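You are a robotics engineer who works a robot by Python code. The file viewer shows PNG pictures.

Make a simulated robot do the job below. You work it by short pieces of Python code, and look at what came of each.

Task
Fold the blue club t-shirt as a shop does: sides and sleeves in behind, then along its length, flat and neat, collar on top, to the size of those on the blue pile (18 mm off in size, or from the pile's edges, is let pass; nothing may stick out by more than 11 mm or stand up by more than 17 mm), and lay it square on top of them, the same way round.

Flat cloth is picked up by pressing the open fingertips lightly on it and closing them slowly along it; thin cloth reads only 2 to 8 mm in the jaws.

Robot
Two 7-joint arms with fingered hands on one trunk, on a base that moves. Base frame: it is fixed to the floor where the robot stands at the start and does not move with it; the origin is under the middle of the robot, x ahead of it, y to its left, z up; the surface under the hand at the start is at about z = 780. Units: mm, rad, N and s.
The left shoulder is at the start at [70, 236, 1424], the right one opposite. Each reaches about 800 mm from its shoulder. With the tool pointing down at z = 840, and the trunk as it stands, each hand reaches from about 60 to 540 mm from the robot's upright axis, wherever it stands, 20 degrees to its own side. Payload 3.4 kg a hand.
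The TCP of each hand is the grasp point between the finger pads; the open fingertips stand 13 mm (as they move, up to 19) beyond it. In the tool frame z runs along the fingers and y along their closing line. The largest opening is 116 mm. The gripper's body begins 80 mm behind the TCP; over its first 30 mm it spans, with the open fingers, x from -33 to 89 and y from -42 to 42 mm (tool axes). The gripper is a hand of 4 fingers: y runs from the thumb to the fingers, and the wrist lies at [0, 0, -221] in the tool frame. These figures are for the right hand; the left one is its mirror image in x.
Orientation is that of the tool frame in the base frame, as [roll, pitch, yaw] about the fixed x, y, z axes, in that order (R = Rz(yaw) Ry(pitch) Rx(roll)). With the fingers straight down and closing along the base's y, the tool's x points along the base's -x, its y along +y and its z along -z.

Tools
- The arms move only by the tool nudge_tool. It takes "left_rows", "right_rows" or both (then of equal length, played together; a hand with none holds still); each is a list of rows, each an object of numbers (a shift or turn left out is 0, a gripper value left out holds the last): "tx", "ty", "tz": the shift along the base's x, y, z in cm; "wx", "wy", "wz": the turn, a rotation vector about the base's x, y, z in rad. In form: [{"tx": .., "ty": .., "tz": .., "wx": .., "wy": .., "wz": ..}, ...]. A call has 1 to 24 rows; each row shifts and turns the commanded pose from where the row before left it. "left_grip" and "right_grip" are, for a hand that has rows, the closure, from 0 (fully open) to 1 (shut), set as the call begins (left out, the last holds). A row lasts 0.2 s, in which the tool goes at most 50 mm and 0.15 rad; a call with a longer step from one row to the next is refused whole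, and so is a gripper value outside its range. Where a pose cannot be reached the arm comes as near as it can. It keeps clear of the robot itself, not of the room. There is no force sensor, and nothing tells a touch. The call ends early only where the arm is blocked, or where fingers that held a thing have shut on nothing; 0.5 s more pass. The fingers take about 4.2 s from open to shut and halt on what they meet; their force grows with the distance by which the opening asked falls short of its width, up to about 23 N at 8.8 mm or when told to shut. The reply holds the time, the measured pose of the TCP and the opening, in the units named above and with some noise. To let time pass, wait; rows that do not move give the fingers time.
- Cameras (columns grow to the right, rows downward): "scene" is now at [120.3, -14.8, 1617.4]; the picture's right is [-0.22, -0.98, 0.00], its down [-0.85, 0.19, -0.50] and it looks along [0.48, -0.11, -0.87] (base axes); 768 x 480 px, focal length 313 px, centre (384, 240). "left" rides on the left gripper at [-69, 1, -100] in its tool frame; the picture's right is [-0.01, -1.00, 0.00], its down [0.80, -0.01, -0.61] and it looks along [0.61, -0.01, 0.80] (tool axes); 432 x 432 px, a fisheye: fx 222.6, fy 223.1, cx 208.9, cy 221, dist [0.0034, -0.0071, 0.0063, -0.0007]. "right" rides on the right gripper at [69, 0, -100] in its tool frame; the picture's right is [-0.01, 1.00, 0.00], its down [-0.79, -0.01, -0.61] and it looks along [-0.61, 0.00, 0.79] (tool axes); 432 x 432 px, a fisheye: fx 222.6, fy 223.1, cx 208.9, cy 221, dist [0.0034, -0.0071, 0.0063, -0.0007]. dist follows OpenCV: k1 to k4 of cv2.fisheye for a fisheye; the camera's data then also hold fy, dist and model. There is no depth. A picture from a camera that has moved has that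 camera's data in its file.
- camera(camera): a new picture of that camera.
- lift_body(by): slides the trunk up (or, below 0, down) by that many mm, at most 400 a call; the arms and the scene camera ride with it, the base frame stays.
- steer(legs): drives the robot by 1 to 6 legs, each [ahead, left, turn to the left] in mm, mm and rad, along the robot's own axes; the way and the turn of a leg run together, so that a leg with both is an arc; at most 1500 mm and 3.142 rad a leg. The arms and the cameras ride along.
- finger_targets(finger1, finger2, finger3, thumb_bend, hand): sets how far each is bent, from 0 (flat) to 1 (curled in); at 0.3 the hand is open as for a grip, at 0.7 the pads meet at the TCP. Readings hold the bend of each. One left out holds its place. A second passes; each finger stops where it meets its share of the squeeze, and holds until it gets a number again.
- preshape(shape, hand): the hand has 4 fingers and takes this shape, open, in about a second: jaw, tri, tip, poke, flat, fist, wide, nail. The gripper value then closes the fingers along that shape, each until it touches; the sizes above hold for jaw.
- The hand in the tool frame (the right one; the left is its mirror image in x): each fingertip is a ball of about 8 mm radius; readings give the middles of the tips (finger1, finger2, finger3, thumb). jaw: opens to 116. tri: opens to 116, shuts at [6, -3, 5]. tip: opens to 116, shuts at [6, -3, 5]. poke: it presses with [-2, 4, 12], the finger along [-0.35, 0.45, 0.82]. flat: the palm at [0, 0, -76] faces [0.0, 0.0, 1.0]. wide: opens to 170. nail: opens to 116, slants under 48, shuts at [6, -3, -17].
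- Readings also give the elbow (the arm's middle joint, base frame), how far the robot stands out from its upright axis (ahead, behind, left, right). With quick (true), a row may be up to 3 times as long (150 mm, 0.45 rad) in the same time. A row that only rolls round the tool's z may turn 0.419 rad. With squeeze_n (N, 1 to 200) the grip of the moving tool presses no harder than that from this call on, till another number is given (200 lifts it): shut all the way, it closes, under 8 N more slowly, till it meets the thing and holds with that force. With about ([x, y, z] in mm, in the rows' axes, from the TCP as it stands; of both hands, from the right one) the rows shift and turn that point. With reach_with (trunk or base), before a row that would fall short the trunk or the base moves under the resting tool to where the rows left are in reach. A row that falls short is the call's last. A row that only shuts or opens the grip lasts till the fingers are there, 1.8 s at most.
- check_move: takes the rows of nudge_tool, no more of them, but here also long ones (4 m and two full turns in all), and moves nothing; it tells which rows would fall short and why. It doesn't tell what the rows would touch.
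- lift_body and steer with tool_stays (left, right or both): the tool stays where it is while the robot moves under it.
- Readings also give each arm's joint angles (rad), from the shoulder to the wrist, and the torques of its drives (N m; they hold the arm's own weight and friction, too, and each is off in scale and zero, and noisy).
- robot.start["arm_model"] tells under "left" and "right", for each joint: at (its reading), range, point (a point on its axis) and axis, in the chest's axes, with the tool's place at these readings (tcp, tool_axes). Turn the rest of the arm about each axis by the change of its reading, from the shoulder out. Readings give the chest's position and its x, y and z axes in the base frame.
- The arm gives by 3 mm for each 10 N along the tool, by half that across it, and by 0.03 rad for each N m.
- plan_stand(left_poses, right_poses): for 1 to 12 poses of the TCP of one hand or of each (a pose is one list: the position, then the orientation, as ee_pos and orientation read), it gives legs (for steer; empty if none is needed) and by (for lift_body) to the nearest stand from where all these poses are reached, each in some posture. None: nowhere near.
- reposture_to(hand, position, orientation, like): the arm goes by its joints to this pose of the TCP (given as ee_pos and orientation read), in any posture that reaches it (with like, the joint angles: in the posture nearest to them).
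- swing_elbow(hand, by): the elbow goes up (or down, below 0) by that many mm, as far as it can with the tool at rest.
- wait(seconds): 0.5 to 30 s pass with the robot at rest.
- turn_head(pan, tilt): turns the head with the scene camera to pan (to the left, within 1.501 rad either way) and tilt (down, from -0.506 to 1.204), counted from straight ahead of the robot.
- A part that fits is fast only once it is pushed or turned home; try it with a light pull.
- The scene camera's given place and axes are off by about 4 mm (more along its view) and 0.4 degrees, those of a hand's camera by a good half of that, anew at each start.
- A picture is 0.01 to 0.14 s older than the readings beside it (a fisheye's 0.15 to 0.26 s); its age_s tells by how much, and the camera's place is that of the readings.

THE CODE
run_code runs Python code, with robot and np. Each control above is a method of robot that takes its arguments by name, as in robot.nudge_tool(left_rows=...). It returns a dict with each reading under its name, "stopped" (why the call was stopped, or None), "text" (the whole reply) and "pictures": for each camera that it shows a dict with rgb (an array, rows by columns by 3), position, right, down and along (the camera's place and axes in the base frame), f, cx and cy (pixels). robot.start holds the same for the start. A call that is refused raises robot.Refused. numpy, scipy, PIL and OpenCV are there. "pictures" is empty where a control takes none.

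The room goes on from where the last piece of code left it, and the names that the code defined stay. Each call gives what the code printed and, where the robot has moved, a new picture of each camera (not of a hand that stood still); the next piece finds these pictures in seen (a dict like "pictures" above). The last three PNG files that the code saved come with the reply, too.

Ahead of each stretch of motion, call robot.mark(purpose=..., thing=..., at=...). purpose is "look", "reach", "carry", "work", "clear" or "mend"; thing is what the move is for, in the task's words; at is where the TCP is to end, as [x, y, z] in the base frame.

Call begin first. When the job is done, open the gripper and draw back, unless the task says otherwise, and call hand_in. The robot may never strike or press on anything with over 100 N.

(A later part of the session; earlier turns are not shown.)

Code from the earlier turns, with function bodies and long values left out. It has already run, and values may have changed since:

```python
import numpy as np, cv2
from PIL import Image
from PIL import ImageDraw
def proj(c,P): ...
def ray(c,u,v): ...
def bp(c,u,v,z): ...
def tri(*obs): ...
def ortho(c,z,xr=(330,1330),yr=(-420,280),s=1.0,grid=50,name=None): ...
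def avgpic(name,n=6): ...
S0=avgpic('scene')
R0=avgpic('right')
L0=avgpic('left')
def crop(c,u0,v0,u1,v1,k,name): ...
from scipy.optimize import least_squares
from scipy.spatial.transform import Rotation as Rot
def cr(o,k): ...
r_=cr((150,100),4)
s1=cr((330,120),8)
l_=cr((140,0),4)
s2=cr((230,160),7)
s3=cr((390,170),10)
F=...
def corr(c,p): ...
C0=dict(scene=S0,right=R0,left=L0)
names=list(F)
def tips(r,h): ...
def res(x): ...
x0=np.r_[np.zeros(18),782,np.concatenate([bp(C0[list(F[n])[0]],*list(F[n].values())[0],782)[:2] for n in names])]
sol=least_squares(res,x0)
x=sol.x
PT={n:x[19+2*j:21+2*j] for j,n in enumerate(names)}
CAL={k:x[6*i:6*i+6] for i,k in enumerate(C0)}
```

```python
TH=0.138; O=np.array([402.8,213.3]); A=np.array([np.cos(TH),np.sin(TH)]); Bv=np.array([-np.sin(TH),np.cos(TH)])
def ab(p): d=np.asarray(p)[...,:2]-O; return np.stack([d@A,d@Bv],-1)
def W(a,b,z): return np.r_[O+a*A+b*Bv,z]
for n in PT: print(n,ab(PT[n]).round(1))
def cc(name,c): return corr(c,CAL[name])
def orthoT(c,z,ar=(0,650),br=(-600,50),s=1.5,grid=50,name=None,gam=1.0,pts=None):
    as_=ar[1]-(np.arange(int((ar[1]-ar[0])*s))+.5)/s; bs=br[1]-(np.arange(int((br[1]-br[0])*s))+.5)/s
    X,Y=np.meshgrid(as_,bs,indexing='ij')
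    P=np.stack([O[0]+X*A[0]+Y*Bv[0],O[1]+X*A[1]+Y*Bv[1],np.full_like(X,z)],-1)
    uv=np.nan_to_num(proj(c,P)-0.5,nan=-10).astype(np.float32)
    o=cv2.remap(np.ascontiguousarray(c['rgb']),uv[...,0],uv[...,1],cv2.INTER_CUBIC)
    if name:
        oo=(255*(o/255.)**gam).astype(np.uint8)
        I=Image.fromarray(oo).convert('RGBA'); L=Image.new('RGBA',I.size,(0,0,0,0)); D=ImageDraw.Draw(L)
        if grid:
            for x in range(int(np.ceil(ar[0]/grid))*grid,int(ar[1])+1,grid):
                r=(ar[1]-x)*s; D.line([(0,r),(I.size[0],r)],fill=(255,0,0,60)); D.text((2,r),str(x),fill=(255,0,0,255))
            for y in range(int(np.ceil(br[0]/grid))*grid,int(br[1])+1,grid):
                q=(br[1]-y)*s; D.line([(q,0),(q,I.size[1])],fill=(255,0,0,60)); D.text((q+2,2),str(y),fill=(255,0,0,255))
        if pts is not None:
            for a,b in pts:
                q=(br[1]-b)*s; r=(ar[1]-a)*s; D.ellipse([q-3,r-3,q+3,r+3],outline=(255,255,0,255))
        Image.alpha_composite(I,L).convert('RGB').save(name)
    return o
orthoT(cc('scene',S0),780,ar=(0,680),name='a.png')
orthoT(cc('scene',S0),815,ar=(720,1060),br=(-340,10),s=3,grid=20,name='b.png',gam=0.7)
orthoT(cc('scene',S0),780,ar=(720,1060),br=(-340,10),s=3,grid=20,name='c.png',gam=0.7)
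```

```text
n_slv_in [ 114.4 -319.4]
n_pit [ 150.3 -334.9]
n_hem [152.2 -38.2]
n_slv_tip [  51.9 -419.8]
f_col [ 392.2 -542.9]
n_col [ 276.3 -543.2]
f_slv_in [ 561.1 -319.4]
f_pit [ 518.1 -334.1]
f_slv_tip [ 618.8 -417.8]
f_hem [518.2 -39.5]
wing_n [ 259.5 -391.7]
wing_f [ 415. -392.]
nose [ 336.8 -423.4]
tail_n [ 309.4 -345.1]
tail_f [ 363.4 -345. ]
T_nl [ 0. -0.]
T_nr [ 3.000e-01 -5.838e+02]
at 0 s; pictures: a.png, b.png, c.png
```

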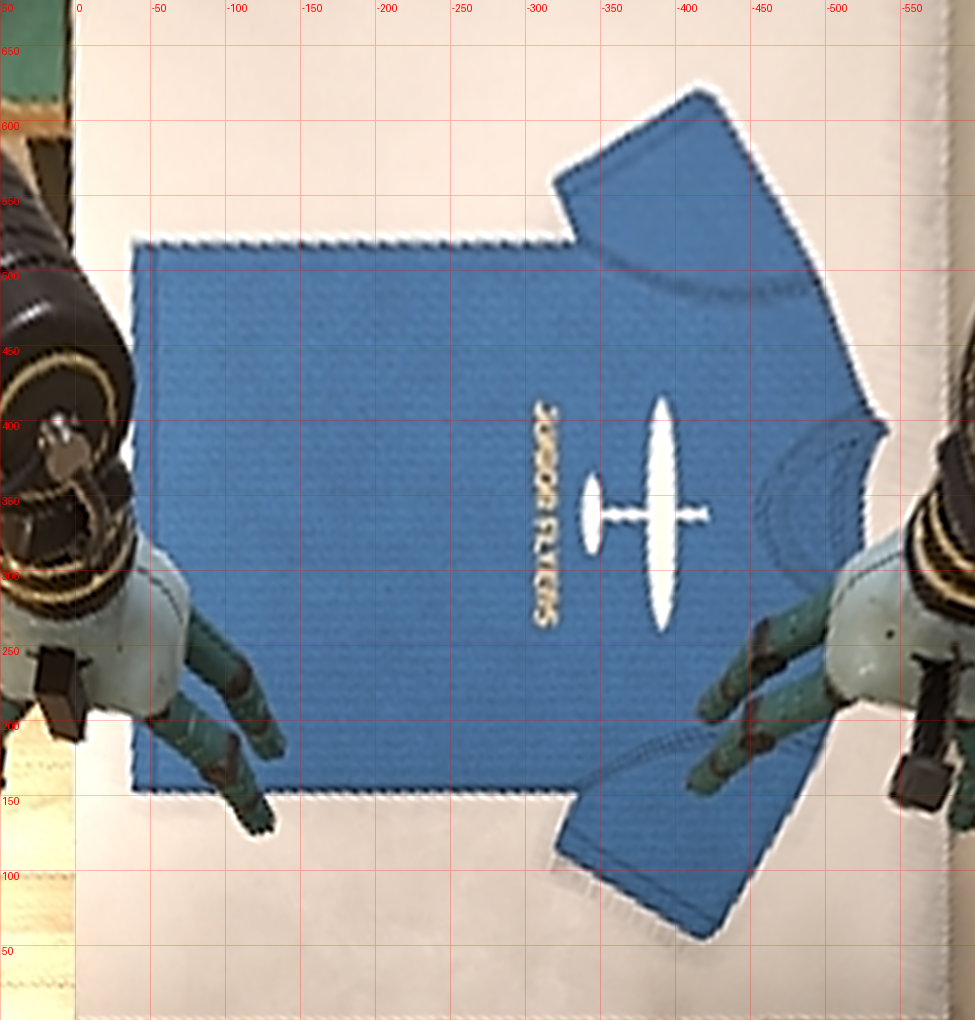

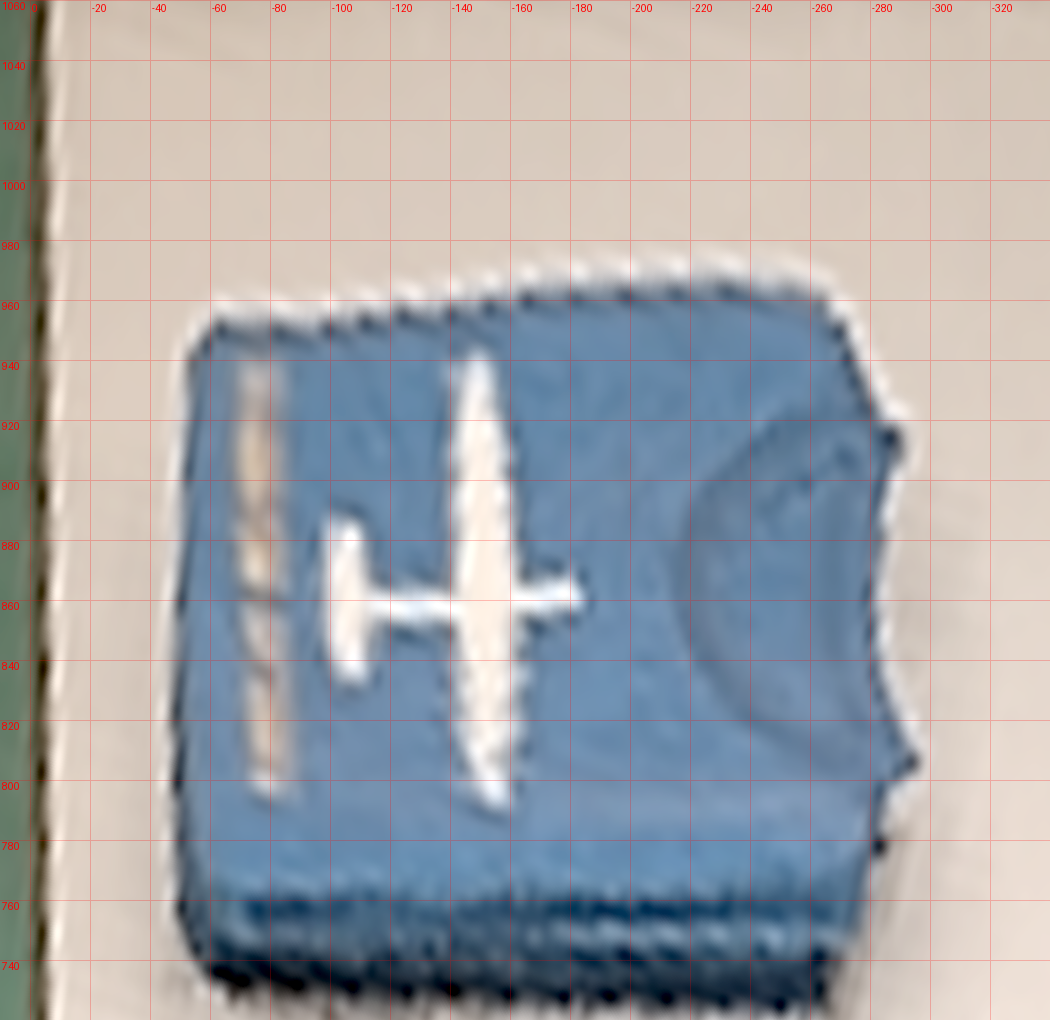

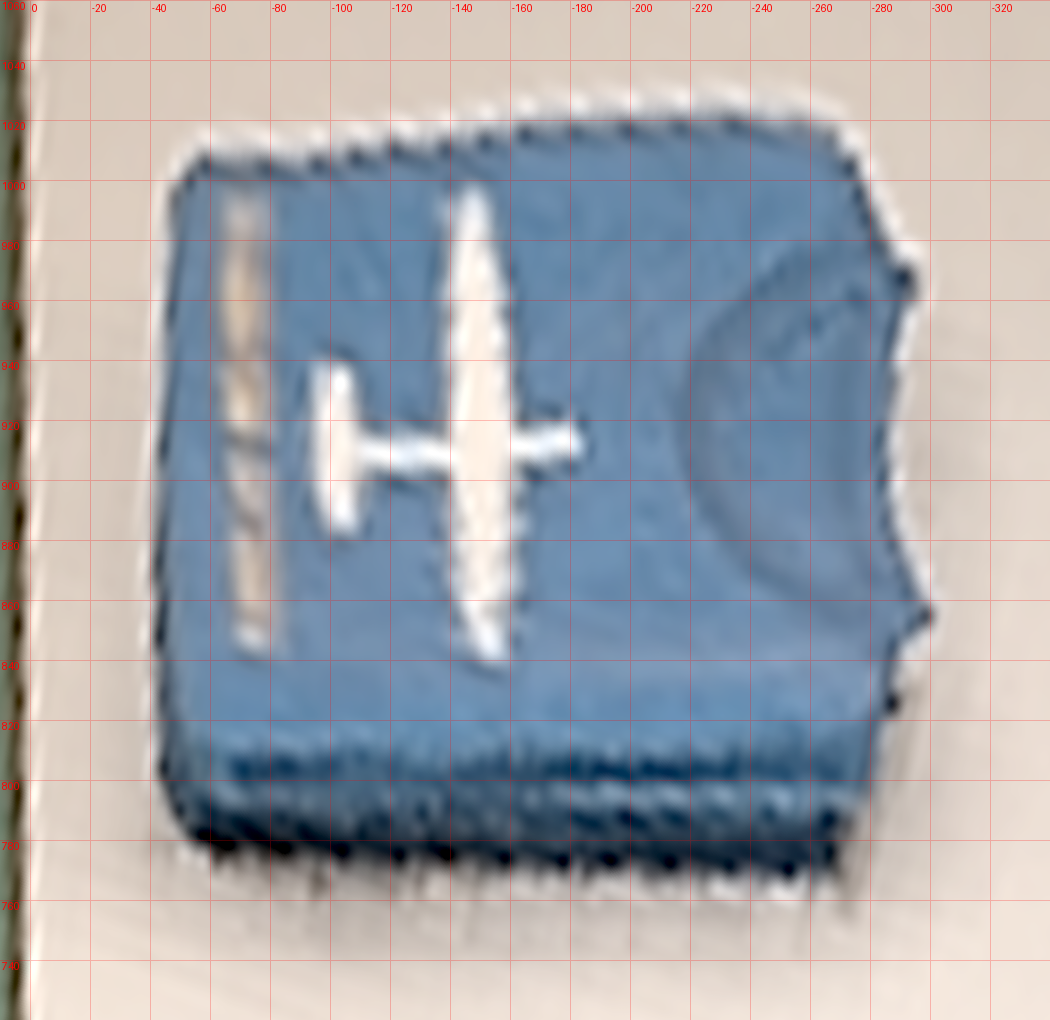

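```python
AM=robot.start['arm_model']
def fk(h,q):
    m=AM[h]; R=np.eye(3); t=np.zeros(3); pts=[]; axs=[]
    for i in range(7):
        p=np.array(m['point'][i]); a=np.array(m['axis'][i]); a=a/np.linalg.norm(a)
        pts.append(R@p+t); axs.append(R@a)
        Ri=Rot.from_rotvec(a*(q[i]-m['at'][i])).as_matrix()
        t=R@(p-Ri@p)+t; R=R@Ri
    return R@np.array(m['tcp'])+t, R@np.array(m['tool_axes']).T, np.array(pts), np.array(axs)
def ik(h,p,R,q0,w=0.02,qn=None):
    lo,hi=np.array(AM[h]['range']).T
    qn=q0 if qn is None else qn
    def f(q):
        P,Q,_,_=fk(h,q); return np.r_[(P-p)/100,3*Rot.from_matrix(Q@R.T).as_rotvec(),w*(q-qn)]
    s=least_squares(f,np.clip(q0,lo+.03,hi-.03),bounds=(lo+.02,hi-.02))
    return s.x,np.linalg.norm(s.fun[:3])*100,np.linalg.norm(s.fun[3:6])/3
RD=np.diag([-1.,1,-1])
RT=Rot.from_rotvec([0,0,TH]).as_matrix()   # table axes -> base
def Rtool(yaw,tb=0,ta=0):
    # yaw from 'closing along b'; tb: turn about table b axis; ta: about table a axis
    return RT@Rot.from_rotvec([ta,0,0]).as_matrix()@Rot.from_rotvec([0,tb,0]).as_matrix()@Rot.from_rotvec([0,0,yaw]).as_matrix()@RD
def trial(stand,zc,h,poses,q0=None,pr=True):
    a,b,hd=stand; Rb=Rot.from_rotvec([0,0,TH+hd]).as_matrix(); c=W(a,b,zc)+Rb@[4,0,0]
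    q=np.array(AM[h]['at']) if q0 is None else q0
    for (pa,pb,pz,R) in poses:
        q,e,er=ik(h,Rb.T@(W(pa,pb,pz)-c),Rb.T@R,q)
        _,_,pts,_=fk(h,q); el=Rb@pts[3]+c
        if pr: print(h,(pa,pb,pz),'err %.0f %.2f'%(e,er),q.round(2),'elbow',ab(el).round(),round(el[2]))
    return q
for h in ['left','right']:
    P,R,pts,_=fk(h,AM[h]['at']); print(np.linalg.norm(pts[3]-pts[1]),np.linalg.norm(pts[5]-pts[3]))
print(ab(np.array([0,0])))
for stand,zc in [((-240,-150,0),1200),((-240,-150,0),1270),((-250,-100,-0.15),1200)]:
  print(stand,zc)
  for h,b,y in [('left',-68,np.pi/2),('right',-478,-np.pi/2)]:
    trial(stand,zc,h,[(233,b,795,Rtool(y)),(380,b,990,Rtool(y,-0.3)),(50,b,800,Rtool(y,-0.7)),(245,b,795,Rtool(y)),(50,b,990,Rtool(y)),(235,b,795,Rtool(y,0.45))])
```

```text
275.01638133027643 304.829558934169
275.0457780079527 304.7891238217007
[-428.31268238 -155.86204193]
(-240, -150, 0) 1200
left (233, -68, 795) err 0 0.00 [ 0.61  0.24 -0.82  1.46 -2.54  1.73  0.76] elbow [  3. 130.] 991
left (380, -68, 990) err 0 0.00 [ 1.09  0.12 -0.74  1.2  -2.55  1.76  0.64] elbow [83. 99.] 1094
left (50, -68, 800) err 0 0.00 [ 1.38  0.17 -2.46  2.3  -2.84  1.66  2.52] elbow [ 93. 115.] 1127
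left (245, -68, 795) err 0 0.00 [ 1.28  0.4  -1.75  1.4  -1.79  1.24  1.06] elbow [ 80. 167.] 1120
left (50, -68, 990) err 0 0.00 [ 1.6   0.68 -1.56  2.38 -1.53  1.58  1.7 ] elbow [ 60. 237.] 1208
left (235, -68, 795) err 0 0.00 [ 1.2   0.08 -1.62  0.68 -1.48  1.6   0.6 ] elbow [86. 79.] 1099
right (233, -478, 795) err 0 0.00 [ 0.3   0.35 -0.04  1.55  0.36 -1.84  0.03] elbow [ -67. -478.] 963
right (380, -478, 990) err 0 0.00 [ 0.87  0.32 -0.09  1.31  0.33 -1.86  0.  ] elbow [  48. -469.] 1054
right (50, -478, 800) err 0 0.00 [-0.89 -0.2   0.44  2.41  0.57 -0.91 -0.57] elbow [-364. -344.] 1009
right (245, -478, 795) err 0 0.00 [ 0.35  0.12  0.16  1.49  0.06 -1.86 -0.18] elbow [ -49. -423.] 956
right (50, -478, 990) err 1 0.00 [-0.33  1.13  0.5   2.49  1.42 -1.99  0.71] elbow [-179. -639.] 1093
right (235, -478, 795) err 0 0.00 [ 0.79  0.41 -0.51  0.85  0.67 -1.95  0.08] elbow [  29. -483.] 1037
(-240, -150, 0) 1270
left (233, -68, 795) err 0 0.00 [ 0.58  0.2  -0.88  1.26 -2.58  1.53  0.72] elbow [ -4. 120.] 1053
left (380, -68, 990) err 0 0.00 [ 0.99  0.13 -0.8   1.17 -2.59  1.62  0.64] elbow [ 70. 102.] 1137
left (50, -68, 800) err 7 0.03 [ 1.26  0.05 -2.55  2.05 -2.84  1.55  2.59] elbow [84. 84.] 1165
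left (245, -68, 795) err 0 0.00 [ 1.17  0.3  -1.82  1.19 -1.81  1.1   0.99] elbow [ 76. 141.] 1160
left (50, -68, 990) err 0 0.00 [ 1.47  0.68 -1.71  2.36 -1.77  1.49  1.69] elbow [ 59. 235.] 1243
left (235, -68, 795) err 8 0.02 [ 1.06 -0.15 -1.57  0.21 -1.6   1.5   0.36] elbow [63. 16.] 1142
right (233, -478, 795) err 0 0.00 [ 0.28  0.36 -0.13  1.36  0.39 -1.61  0.04] elbow [ -72. -480.] 1031
right (380, -478, 990) err 0 0.00 [ 0.75  0.35 -0.14  1.28  0.37 -1.7   0.02] elbow [  27. -475.] 1100
right (50, -478, 800) err 0 0.00 [-0.93  0.11  0.27  2.16  0.48 -0.59 -0.29] elbow [-369. -424.] 1085
right (245, -478, 795) err 0 0.00 [ 0.32  0.22  0.02  1.3   0.21 -1.63 -0.08] elbow [ -58. -447.] 1027
right (50, -478, 990) err 0 0.00 [-0.38  0.86  0.34  2.47  1.04 -1.99  0.53] elbow [-207. -600.] 1102
right (235, -478, 795) err 1 0.00 [ 0.9   0.23 -0.38  0.33  0.42 -1.66 -0.1 ] elbow [  58. -437.] 1125
(-250, -100, -0.15) 1200
left (233, -68, 795) err 0 0.00 [ 0.57  0.27 -0.76  1.5  -2.56  1.75  0.86] elbow [ 24. 152.] 986
left (380, -68, 990) err 0 0.00 [ 1.06  0.2  -0.7   1.27 -2.58  1.81  0.73] elbow [105. 121.] 1086
left (50, -68, 800) err 0 0.00 [ 1.2   0.25 -2.29  2.24 -2.84  1.78  2.44] elbow [105. 133.] 1087
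left (245, -68, 795) err 0 0.00 [ 1.19  0.48 -1.63  1.44 -1.88  1.3   1.16] elbow [104. 188.] 1105
left (50, -68, 990) err 0 0.00 [ 1.47  0.65 -1.45  2.36 -1.58  1.67  1.85] elbow [107. 230.] 1182
left (235, -68, 795) err 0 0.00 [ 1.15  0.21 -1.52  0.81 -1.54  1.6   0.74] elbow [107. 114.] 1092
right (233, -478, 795) err 0 0.00 [ 0.56  0.36 -0.26  1.24  0.44 -1.72 -0.03] elbow [ -70. -455.] 995
right (380, -478, 990) err 0 0.00 [ 1.13  0.24 -0.28  0.87  0.41 -1.66 -0.09] elbow [  26. -439.] 1111
right (50, -478, 800) err 0 0.00 [-0.6  -0.11  0.47  2.28  0.58 -1.11 -0.65] elbow [-345. -308.] 960
right (245, -478, 795) err 0 0.00 [ 0.58  0.08  0.1   1.16  0.02 -1.75 -0.27] elbow [ -47. -395.] 989
right (50, -478, 990) err 0 0.00 [ 0.18  1.14  0.    2.26  1.36 -1.99  0.54] elbow [-205. -597.] 1094
right (235, -478, 795) err 13 0.03 [ 1.14  0.16 -0.73  0.21  0.68 -1.7  -0.17] elbow [  34. -406.] 1105
at 0 s; pictures: none, as the robot has not moved
```

```python
Sc=cc('scene',S0)
orthoT(Sc,0,ar=(-350,900),br=(-750,900),s=0.7,grid=100,name='a.png')
crop(S0,290,290,480,420,6,'b.png')
for stand,zc in [((-250,-130,0),1380),((-250,-130,0),1350)]:
  print(stand,zc)
  for h,b,y in [('left',-68,np.pi/2),('right',-478,-np.pi/2)]:
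    trial(stand,zc,h,[(233,b,795,Rtool(y)),(310,b,990,Rtool(y,-0.1)),(60,b,800,Rtool(y,-0.5)),(245,b,795,Rtool(y)),(50,b,990,Rtool(y)),(230,b,795,Rtool(y,0.25))])
```

```text
(-250, -130, 0) 1380
left (233, -68, 795) err 0 0.00 [ 0.74 -0.13 -1.07  0.39 -2.44  1.03  0.55] elbow [12. 47.] 1193
left (310, -68, 990) err 0 0.00 [ 0.91  0.13 -0.99  1.06 -2.42  1.52  0.72] elbow [ 46. 118.] 1225
left (60, -68, 800) err 0 0.00 [ 1.06  0.06 -2.52  1.6  -2.84  1.11  2.44] elbow [ 47. 107.] 1226
left (245, -68, 795) err 5 0.01 [ 0.86 -0.19 -1.61  0.22 -1.86  0.92  0.52] elbow [20. 27.] 1209
left (50, -68, 990) err 0 0.00 [ 0.97  0.59 -1.6   2.11 -2.19  1.52  1.55] elbow [ 21. 234.] 1242
left (230, -68, 795) err 28 0.06 [ 0.86 -0.18 -1.36  0.2  -1.96  1.13  0.41] elbow [25. 30.] 1214
right (233, -478, 795) err 0 0.00 [ 0.49  0.35 -0.36  0.7   0.51 -1.15 -0.05] elbow [ -32. -450.] 1164
right (310, -478, 990) err 0 0.00 [ 0.61  0.48 -0.29  1.19  0.55 -1.61  0.07] elbow [ -16. -484.] 1193
right (60, -478, 800) err 0 0.00 [-0.62  0.37  0.05  1.7   0.38 -0.6  -0.  ] elbow [-304. -467.] 1157
right (245, -478, 795) err 0 0.00 [ 0.56  0.24 -0.11  0.56  0.29 -1.13 -0.16] elbow [ -14. -428.] 1170
right (50, -478, 990) err 0 0.00 [-0.33  0.24  0.31  2.23  0.34 -1.96 -0.1 ] elbow [-239. -439.] 1122
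right (230, -478, 795) err 17 0.04 [ 0.78  0.18  0.02  0.2   0.08 -1.21 -0.19] elbow [  30. -417.] 1210
(-250, -130, 0) 1350
left (233, -68, 795) err 0 0.00 [ 0.67  0.01 -1.    0.74 -2.54  1.21  0.64] elbow [ 3. 84.] 1146
left (310, -68, 990) err 0 0.00 [ 0.9   0.12 -0.9   1.13 -2.48  1.62  0.71] elbow [ 46. 117.] 1194
left (60, -68, 800) err 0 0.00 [ 1.1   0.14 -2.46  1.73 -2.84  1.19  2.38] elbow [ 54. 125.] 1208
left (245, -68, 795) err 0 0.00 [ 0.94  0.01 -1.7   0.61 -1.87  1.    0.73] elbow [40. 80.] 1187
left (50, -68, 990) err 0 0.00 [ 1.13  0.59 -1.67  2.17 -2.06  1.51  1.62] elbow [ 39. 235.] 1244
left (230, -68, 795) err 15 0.03 [ 0.92 -0.19 -1.45  0.2  -1.85  1.19  0.42] elbow [32. 28.] 1193
right (233, -478, 795) err 0 0.00 [ 0.41  0.38 -0.28  0.92  0.47 -1.29 -0.02] elbow [ -51. -460.] 1126
right (310, -478, 990) err 0 0.00 [ 0.62  0.46 -0.23  1.25  0.52 -1.7   0.06] elbow [ -14. -482.] 1165
right (60, -478, 800) err 0 0.00 [-0.67  0.31  0.14  1.84  0.4  -0.7  -0.08] elbow [-318. -453.] 1129
right (245, -478, 795) err 0 0.00 [ 0.46  0.25 -0.06  0.82  0.26 -1.29 -0.13] elbow [ -36. -433.] 1126
right (50, -478, 990) err 0 0.00 [-0.35  0.43  0.29  2.29  0.55 -1.99  0.09] elbow [-238. -489.] 1111
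right (230, -478, 795) err 5 0.01 [ 0.82  0.2  -0.09  0.22  0.19 -1.28 -0.19] elbow [  36. -419.] 1188
at 0 s; pictures: a.png, b.png
```

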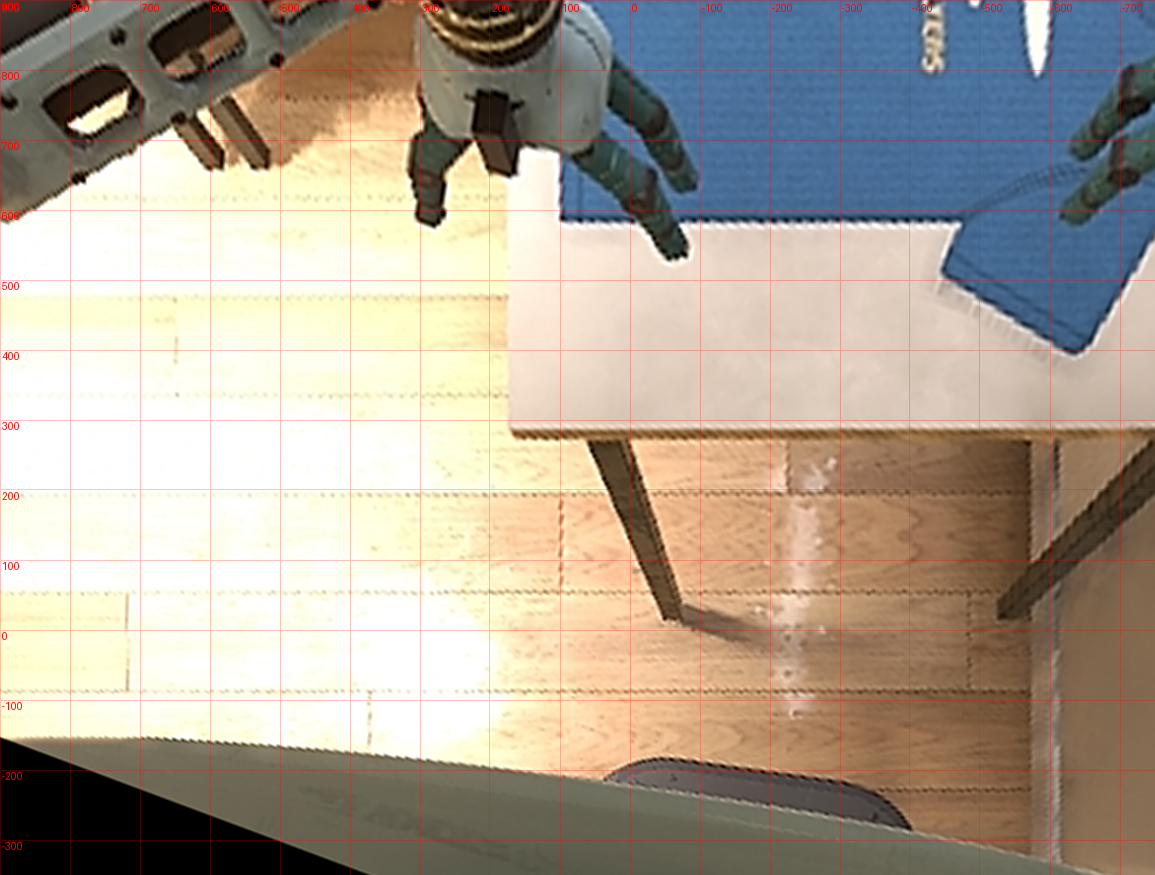

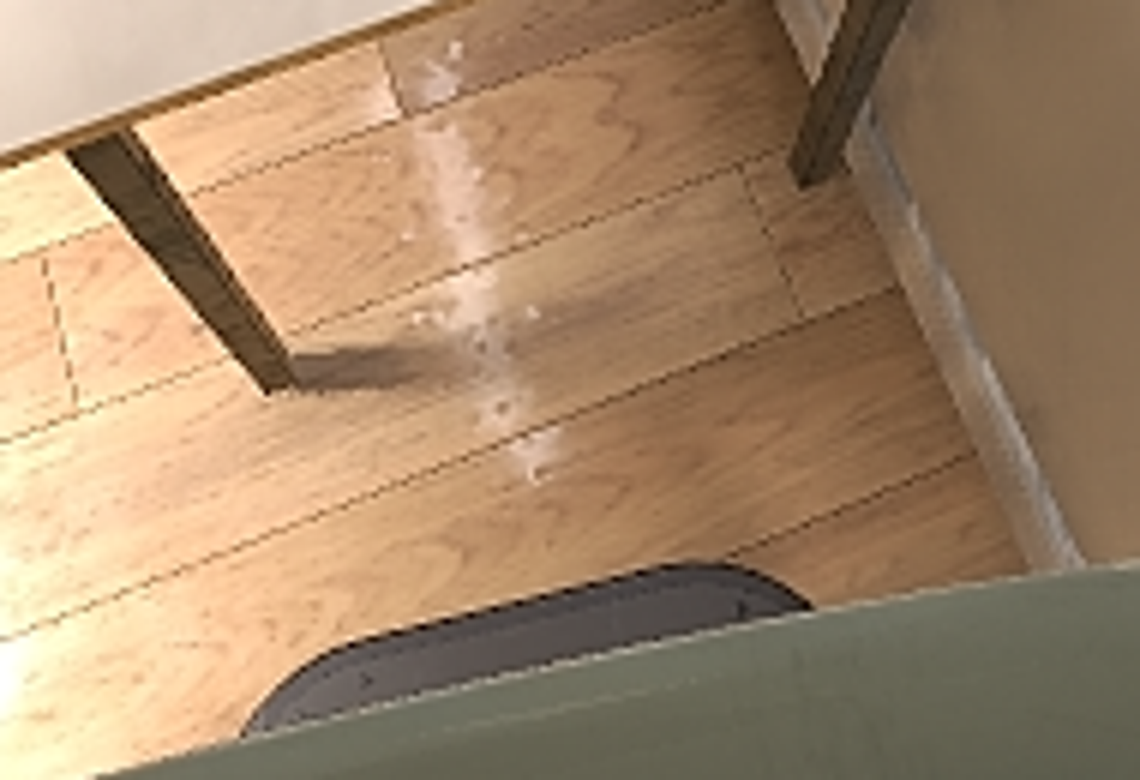

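```python
def show(r):
    for h in ['left','right']:
        p=np.array(r[h+'_ee_pos']); e=np.array(r[h+'_elbow'])
        print(h,'ab',ab(p).round(1),'z',p[2],'rpy',r[h+'_orientation'],'open',r[h+'_opening'],'elbow',ab(e).round(),e[2],'q',r[h+'_joint angles'],'tq',r[h+'_joint torques'])
    b=r['robot x, y, heading']; print('base',ab(np.array(b[:2])).round(1),round(b[2]-TH,3),'chest',r['chest position'],'out',r['stands out'],'t',r['clock'],'stopped',r['stopped'])
robot.mark(purpose='reach',thing='blue club t-shirt, near fold line',at=W(233,-478,795).tolist())
r=robot.steer(legs=[[165,26,0.133]]); show(r)
S1=avgpic('scene',4)
r=robot.lift_body(by=-85); show(r)
S2=avgpic('scene',4)
```

```text
left ab [196.7  -6.2] z 1001.9 rpy [3.142, -0.005, -3.018] open 115.9 elbow [-18. 213.] 1252.0 q [0.742, 0.562, -1.098, 1.592, -2.244, 1.541, -0.7] tq [9.77, 1.09, 5.3, 3.24, -0.05, 0.05, 0.05]
right ab [ 252.9 -358.1] z 979.5 rpy [-3.14, -0.005, -3.018] open 115.9 elbow [ -35. -467.] 1222.0 q [0.604, 0.377, -0.653, 1.255, 0.625, -1.587, -1.136] tq [11.43, 2.24, 4.28, 4.23, -0.18, -0.06, 0.14]
base [-265.8 -145.6] -0.011 chest [163.9, 36.2, 1423.7] out [570.0, 260.0, 440.0, 400.0] t 2.1 stopped None
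left ab [195.   -7.1] z 918.6 rpy [3.141, -0.002, -3.018] open 115.9 elbow [-17. 214.] 1167.0 q [0.744, 0.564, -1.098, 1.597, -2.244, 1.545, -0.698] tq [10.55, 0.52, 5.02, 2.65, -0.07, -0.12, 0.02]
right ab [ 251.4 -358.3] z 895.7 rpy [-3.14, -0.002, -3.018] open 115.9 elbow [ -35. -468.] 1137.0 q [0.604, 0.38, -0.656, 1.258, 0.628, -1.587, -1.133] tq [12.15, 1.86, 4.0, 3.87, -0.14, 0.11, 0.1]
base [-265.6 -145.5] -0.011 chest [161.7, 35.2, 1338.2] out [570.0, 260.0, 440.0, 400.0] t 3.7 stopped None
at 4 s; pictures: scene, right, left
```

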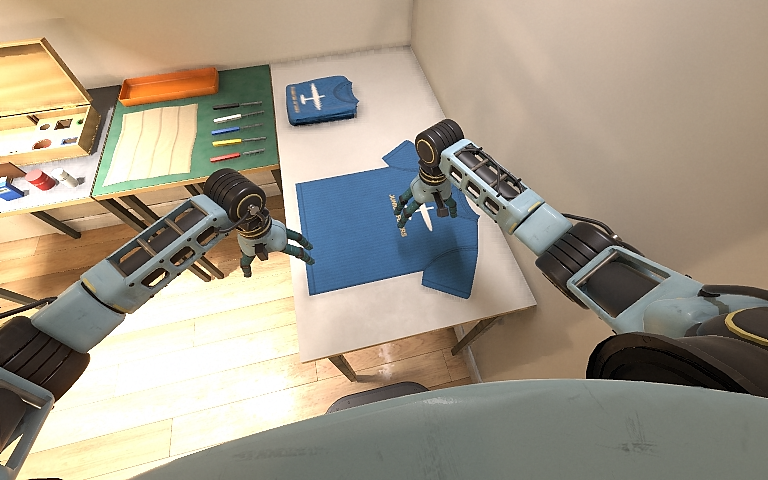

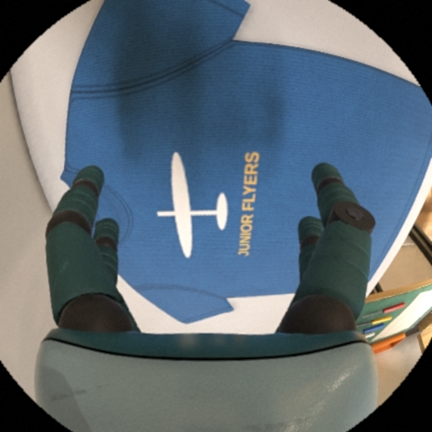

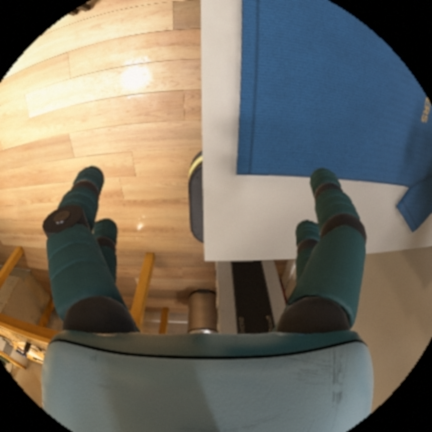

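```python
R2=avgpic('right',4); L2=avgpic('left',4)
def multi(ims,name):
    Is=[Image.open(i) for i in ims]; Wd=sum(i.size[0] for i in Is); H=max(i.size[1] for i in Is)
    o=Image.new('RGB',(Wd,H)); x=0
    for i in Is: o.paste(i,(x,0)); x+=i.size[0]
    o.save(name)
import os; os.makedirs('/tmp/w',exist_ok=True)
pts=[ab(PT[n]) for n in PT]
orthoT(cc('scene',S2),780,ar=(-20,650),s=1.2,name='/tmp/w/1.jpg',pts=pts)
orthoT(cc('right',R2),780,ar=(-20,650),s=1.2,name='/tmp/w/2.jpg',pts=pts)
multi(['/tmp/w/1.jpg','/tmp/w/2.jpg'],'a.png')
orthoT(cc('left',L2),780,ar=(-20,350),s=1.5,name='b.png',pts=pts)
for i,S in enumerate([S0,S1,S2]): orthoT(cc('scene',S),810,ar=(720,1020),br=(-320,-20),s=2,grid=20,name='/tmp/w/%d.jpg'%i,gam=0.7)
multi(['/tmp/w/%d.jpg'%i for i in range(3)],'c.png')
```

```text
at 4 s; pictures: a.png, b.png, c.png
```

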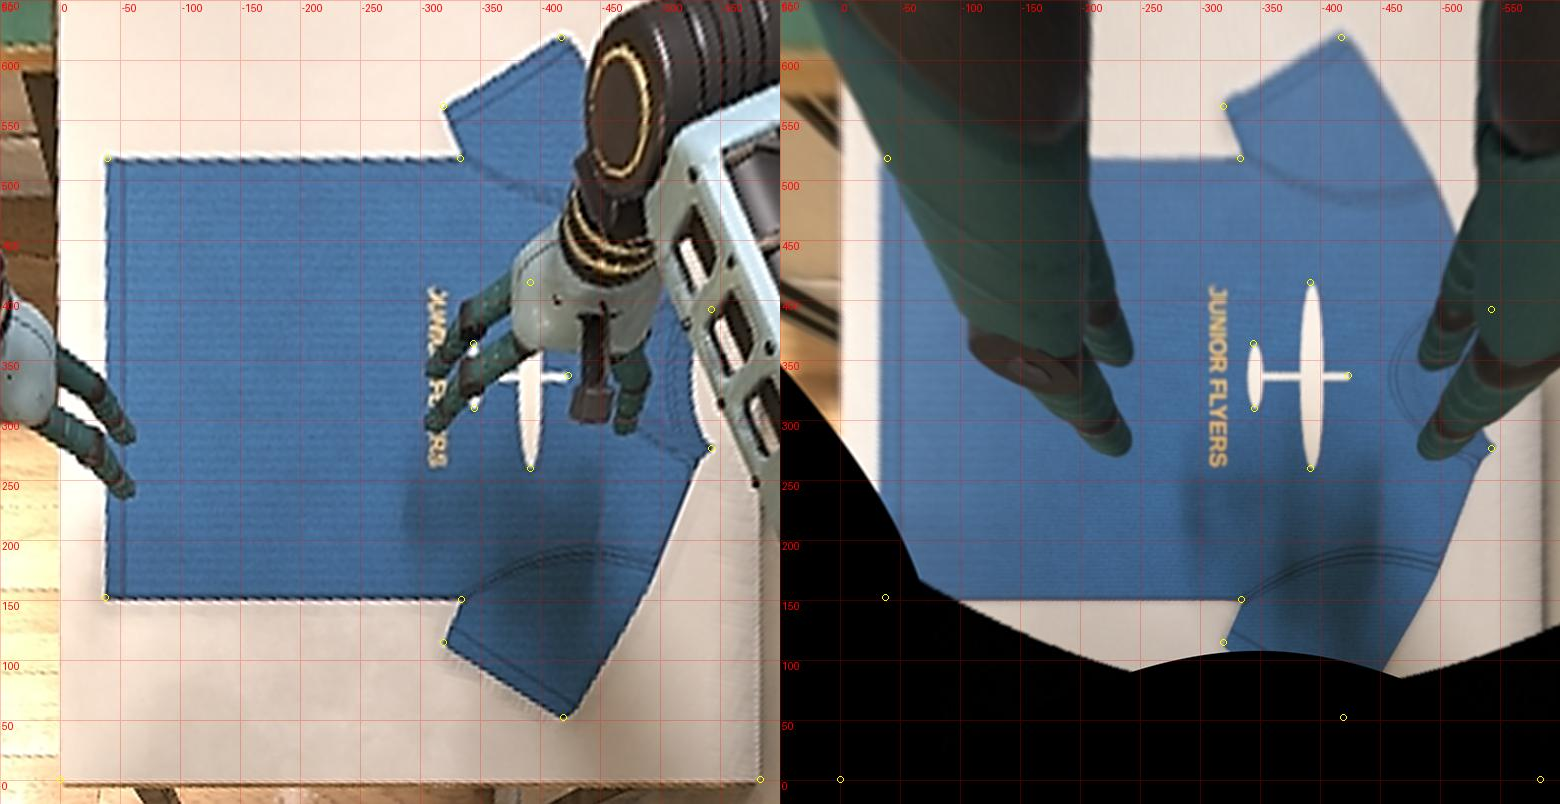

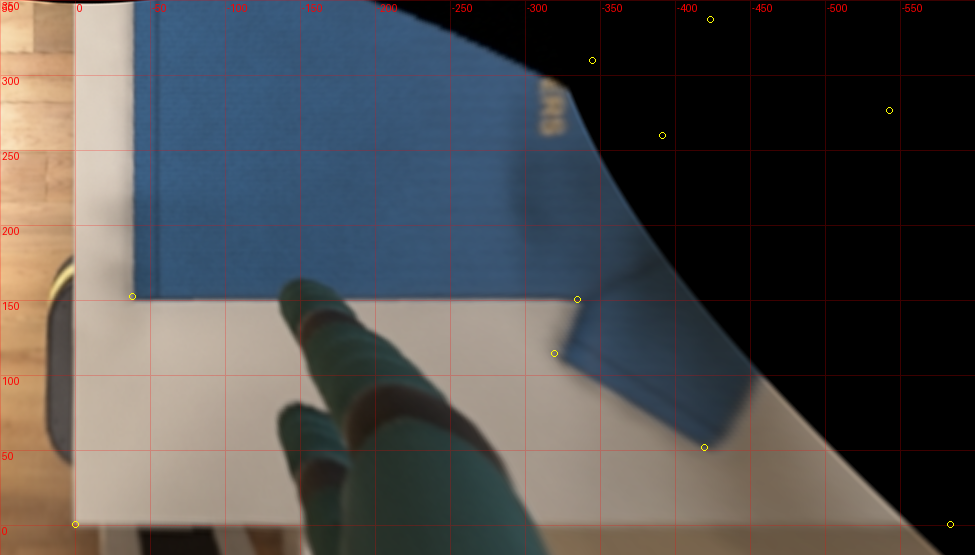

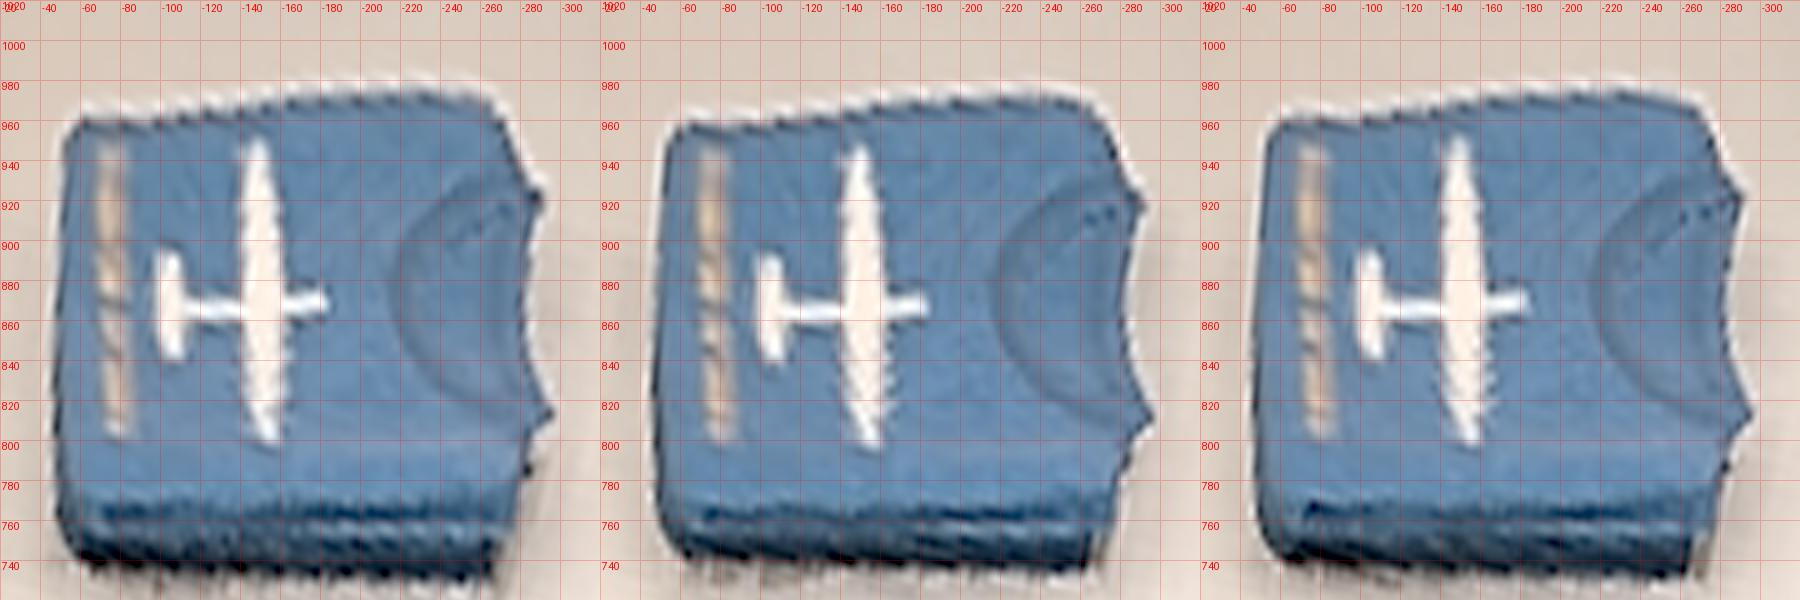

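```python
from scipy.spatial.transform import Slerp
CMD={}
def pose(r,h): return np.array(r[h+'_ee_pos']),Rot.from_euler('xyz',r[h+'_orientation']).as_matrix()
def sync(r,hands=('left','right')):
    for h in hands: CMD[h]=pose(r,h)
def seg(p0,R0,p1,R1,n,ease=False):
    t=np.arange(1,n+1)/n
    if ease: t=0.5*t+0.5*(3*t**2-2*t**3)
    rv=Rot.from_matrix(R1@R0.T).as_rotvec()
    return [(p0+(p1-p0)*s,Rot.from_rotvec(rv*s).as_matrix()@R0) for s in t]
def path(h,wps,ease=False):
    p,R=CMD[h]; o=[]
    for (a,b,z,R1,n) in wps:
        p1=W(a,b,z); o+=seg(p,R,p1,R1,n,ease); p,R=p1,R1
    return o
def rows(h,ps):
    p,R=CMD[h]; o=[]
    for p1,R1 in ps:
        d=(p1-p)/10; w=Rot.from_matrix(R1@R.T).as_rotvec()
        o.append(dict(tx=float(d[0]),ty=float(d[1]),tz=float(d[2]),wx=float(w[0]),wy=float(w[1]),wz=float(w[2]))); p,R=p1,R1
    return o
def chk(L=None,Rr=None):
    kw={}
    if L: kw['left_rows']=rows('left',L)
    if Rr: kw['right_rows']=rows('right',Rr)
    t=robot.check_move(**kw)['text']; print(t[:900]); return t
def go(L=None,Rr=None,lg=None,rg=None,pr=True,**kw):
    global last
    if L: kw['left_rows']=rows('left',L)
    if Rr: kw['right_rows']=rows('right',Rr)
    if lg is not None: kw['left_grip']=lg
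    if rg is not None: kw['right_grip']=rg
    r=robot.nudge_tool(**kw); last=r
    if L: CMD['left']=L[-1]
    if Rr: CMD['right']=Rr[-1]
    if pr: show(r)
    for h in ['left','right']:
        p,R=pose(r,h); print(' ',h,'meas-cmd',(RT.T@(p-CMD[h][0])).round(1),(RT.T@Rot.from_matrix(R@CMD[h][1].T).as_rotvec()).round(3),'tips',r[h+'_fingertips'])
    if r['stopped']: print(r['text'])
    return r
sync(r)
YL,YR=np.pi/2,-np.pi/2
L=path('left',[(232,-72,825,Rtool(YL),12)]); Rr=path('right',[(232,-473,825,Rtool(YR),12)])
chk(L,Rr)
```

```text
every row is in reach
left fingertips at the last pose, as now bent (base frame): [[573.0, 184.0, 820.0], [579.0, 147.0, 820.0], [709.0, 165.0, 820.0], [704.0, 203.0, 820.0]]
right fingertips at the last pose, as now bent (base frame): [[759.0, -196.0, 820.0], [764.0, -233.0, 820.0], [633.0, -252.0, 820.0], [628.0, -214.0, 820.0]]
at 4 s; pictures: scene
```

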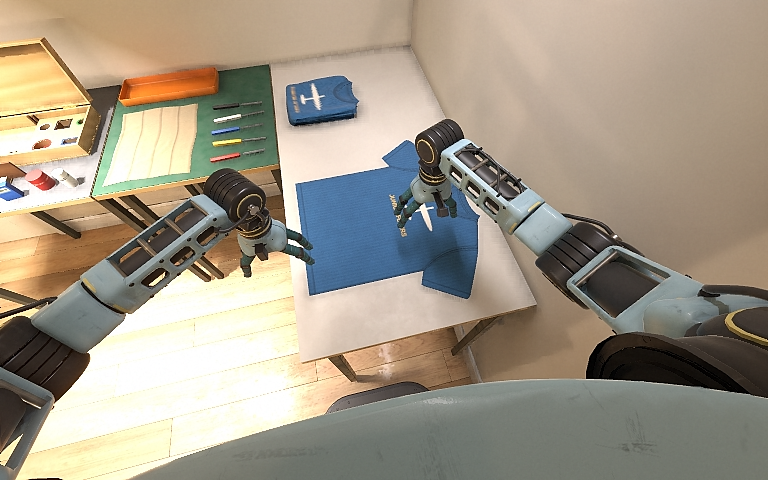

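```python
r=go(L,Rr,lg=0.55,rg=0.55)
L3=avgpic('left',4); R3=avgpic('right',4)
```

```text
left ab [231.2 -71.2] z 824.7 rpy [-3.142, 0.0, -1.433] open 51.6 elbow [ -8. 100.] 1137.0 q [0.684, 0.126, -0.983, 0.96, -2.508, 1.347, 0.682] tq [10.79, -1.45, 3.03, 4.0, -0.07, 0.06, 0.08]
right ab [ 230.7 -473. ] z 825.3 rpy [-3.138, -0.002, 1.714] open 52.0 elbow [ -69. -471.] 1116.0 q [0.431, 0.361, -0.276, 1.063, 0.443, -1.433, 0.031] tq [10.7, 4.06, 3.01, 4.65, -0.12, 0.03, 0.11]
base [-265.6 -145.5] -0.011 chest [161.4, 34.4, 1339.0] out [570.0, 260.0, 320.0, 390.0] t 7.5 stopped None
  left meas-cmd [-0.8  0.8 -0.3] [ 0.  0. -0.] tips [[-19.5, 34.0, 5.2], [18.5, 33.4, 5.1], [18.9, -33.4, 5.1], [-19.7, -33.4, 4.8]]
  right meas-cmd [-1.3 -0.   0.3] [0.002 0.004 0.005] tips [[19.1, 33.7, 3.8], [-18.7, 34.6, 4.5], [-19.0, -34.3, 3.3], [18.7, -34.2, 5.4]]
at 8 s; pictures: scene, right, left
```

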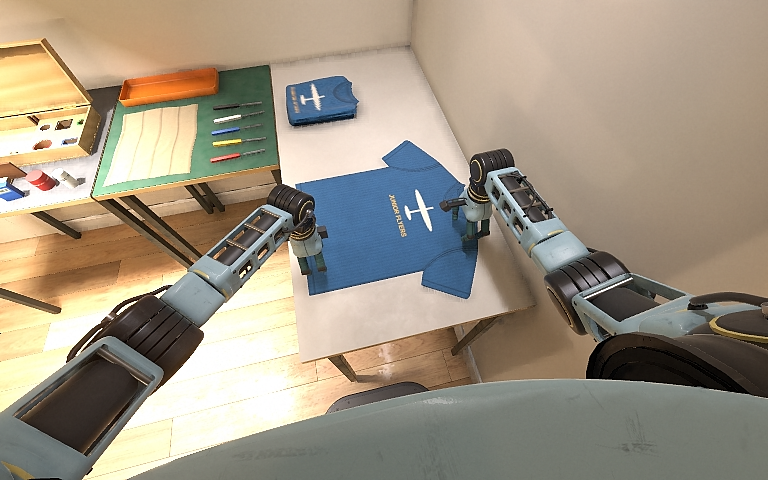

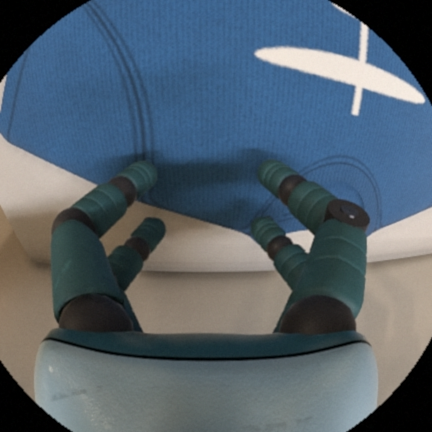

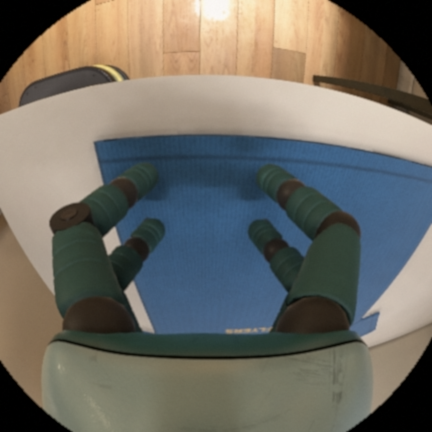

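```python
def blue(c):
    im=c['rgb'].astype(np.float32); return im
# sub-pixel features: wing outline (white on blue) in the right camera, hem edges in the left camera
def wingfit(c,z):
    o=orthoT(c,z,ar=(240,430),br=(-440,-325),s=4).astype(float)
    red=o[...,0]; lo=np.percentile(red,30); hi=np.percentile(red,95)
    m=(red>(lo+hi)/2).astype(np.uint8)
    n,lab,st,ce=cv2.connectedComponentsWithStats(m); k=1+np.argmax(st[1:,4]); m=lab==k
    rr,qq=np.nonzero(m); a=430-(rr+.5)/4; b=-325-(qq+.5)/4
    w=(np.abs(a-336)>8)&(b<-370)
    return a[w].min(),a[w].max(),a[w].mean(),b[w].mean(),a[w].std(),b.min()
for z in [776,780,784]:
    for n,c in [('R0',R0),('R2',R2),('R3',R3)]: print(z,n,np.round(wingfit(cc('right',c),z),1))
    print(z,'S0',np.round(wingfit(cc('scene',S0),z),1))
def edge(c,z,p0,p1,half=12):
    # mean offset of the strongest edge across the segment p0-p1 (table axes)
    p0=np.array(p0,float);p1=np.array(p1,float); d=(p1-p0)/np.linalg.norm(p1-p0); n=np.array([-d[1],d[0]])
    t=np.linspace(0,1,40)[:,None,None]; s=np.arange(-half,half,.25)
    Q=p0+(p1-p0)*t+n*s[None,:,None]
    P=np.concatenate([O+Q[...,:1]*A+Q[...,1:]*Bv,np.full(Q.shape[:2]+(1,),z)],-1)
    uv=(proj(c,P)-.5).astype(np.float32); o=cv2.remap(np.ascontiguousarray(c['rgb']),uv[...,0],uv[...,1],cv2.INTER_LINEAR)[...,0].astype(float).mean(0)
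    mid=(o[:8].mean()+o[-8:].mean())/2; i=np.nonzero(np.diff(np.sign(o-mid)))[0][0]
    ss=s[i]+.25*(mid-o[i])/(o[i+1]-o[i]); return ((p0+p1)/2+n*ss).round(1)
for z in [776,780,784]:
    for n,c in [('L0',L0),('L2',L2),('L3',L3)]: print(z,n,edge(cc('left',c),z,(151,-45),(151,-65)),edge(cc('left',c),z,(158,-39),(185,-39)))
orthoT(cc('right',R3),780,ar=(50,450),br=(-600,-300),s=2,name='/tmp/w/1.jpg',pts=pts+[(232+i*34,-473+j*19) for i in(-1,1) for j in(-1,1)])
orthoT(cc('left',L3),780,ar=(50,450),br=(-250,50),s=2,name='/tmp/w/2.jpg',pts=pts+[(232+i*34,-72+j*19) for i in(-1,1) for j in(-1,1)])
multi(['/tmp/w/2.jpg','/tmp/w/1.jpg'],'a.png')
```

```text
776 R0 [ 265.1  418.6  342.9 -391.6   41.4 -421.9]
776 R2 [ 261.6  417.1  340.8 -394.    41.9 -425.6]
776 R3 [ 259.4  418.9  339.7 -389.4   43.1 -421.6]
776 S0 [ 263.4  417.1  341.  -392.2   41.4 -423.1]
780 R0 [ 261.4  413.1  337.7 -391.9   41.4 -422.1]
780 R2 [ 260.1  412.9  337.5 -393.3   41.3 -424.4]
780 R3 [ 258.6  413.9  336.5 -389.9   42.1 -421.4]
780 S0 [ 260.6  413.6  337.4 -391.2   41.2 -421.9]
784 R0 [ 257.9  407.6  332.4 -392.4   40.8 -422.1]
784 R2 [ 258.6  408.6  334.2 -392.7   40.5 -423.1]
784 R3 [ 257.6  409.4  333.4 -390.3   41.4 -421.1]
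784 S0 [ 257.9  410.4  333.9 -390.2   41.1 -420.9]
776 L0 [151.3 -55. ] [171.5 -37.3]
776 L2 [147.8 -55. ] [171.5 -39.2]
776 L3 [146.3 -55. ] [171.5 -41.7]
780 L0 [150.9 -55. ] [171.5 -37.8]
780 L2 [149.7 -55. ] [171.5 -38.7]
780 L3 [148.6 -55. ] [171.5 -40.6]
784 L0 [150.5 -55. ] [171.5 -38.4]
784 L2 [151.6 -55. ] [171.5 -38.2]
784 L3 [150.8 -55. ] [171.5 -39.5]
at 8 s; pictures: a.png
```

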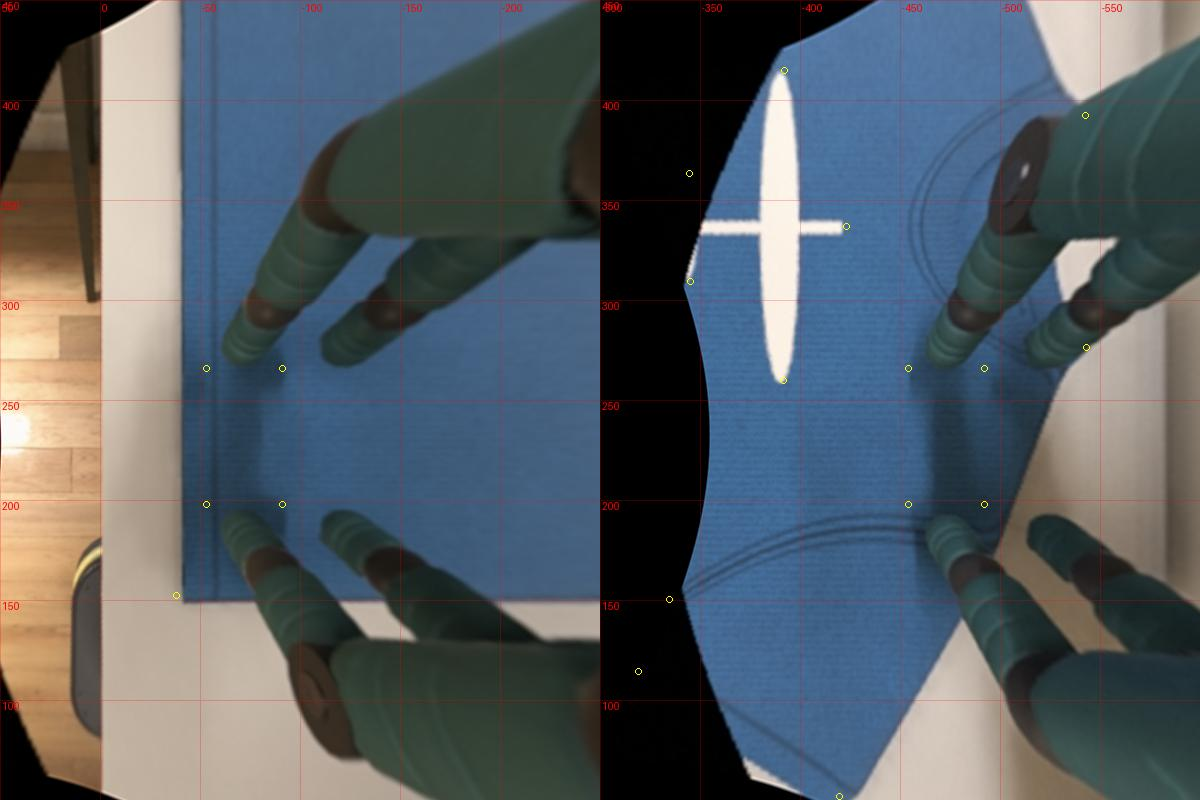

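```python
def force(r,h,ref):
    # rough vertical force from torque change against a free reading
    q=np.array(r[h+'_joint angles']); P,R,pts,axs=fk(h,q)
    Jz=np.array([np.cross(axs[i],P-pts[i])[2] for i in range(7)])/1000
    dt=np.array(r[h+'_joint torques'])-np.array(ref[h+'_joint torques'])
    return -(Jz@dt)/(Jz@Jz)
ref=r
L=path('left',[(232.5,-73,800,Rtool(YL),3),(232.5,-73,794,Rtool(YL),3)]); Rr=path('right',[(232.5,-473,800,Rtool(YR),3),(232.5,-473,794,Rtool(YR),3)])
r=go(L,Rr)
print([force(r,h,ref) for h in ['left','right']], r['left_bend'], r['right_bend'])
```

```text
left ab [231.4 -72.3] z 795.2 rpy [-3.142, 0.002, -1.433] open 51.8 elbow [-6. 80.] 1139.0 q [0.696, 0.054, -0.997, 0.777, -2.508, 1.237, 0.634] tq [10.05, -2.77, 2.23, 3.02, 0.14, 0.01, 0.02]
right ab [ 231.1 -473.6] z 794.9 rpy [-3.14, -0.002, 1.714] open 52.0 elbow [ -58. -462.] 1119.0 q [0.473, 0.325, -0.291, 0.897, 0.431, -1.319, -0.007] tq [10.35, 3.5, 2.59, 4.13, -0.21, 0.07, 0.12]
base [-265.6 -145.5] -0.011 chest [160.9, 34.5, 1339.1] out [570.0, 260.0, 300.0, 380.0] t 9.4 stopped None
  left meas-cmd [-1.1  0.7  1.2] [ 0.002  0.    -0.   ] tips [[-19.5, 34.0, 5.2], [18.5, 33.4, 5.1], [18.9, -33.4, 5.1], [-19.7, -33.4, 4.8]]
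  right meas-cmd [-1.4 -0.6  0.9] [0.002 0.002 0.005] tips [[19.1, 33.7, 3.8], [-18.7, 34.6, 4.5], [-19.0, -34.3, 3.3], [18.7, -34.2, 5.4]]
[np.float64(1.810436569963152), np.float64(1.3725930896335734)] [0.52, 0.52, 0.52, 0.52] [0.52, 0.52, 0.52, 0.52]
at 9 s; pictures: scene, right, left
```

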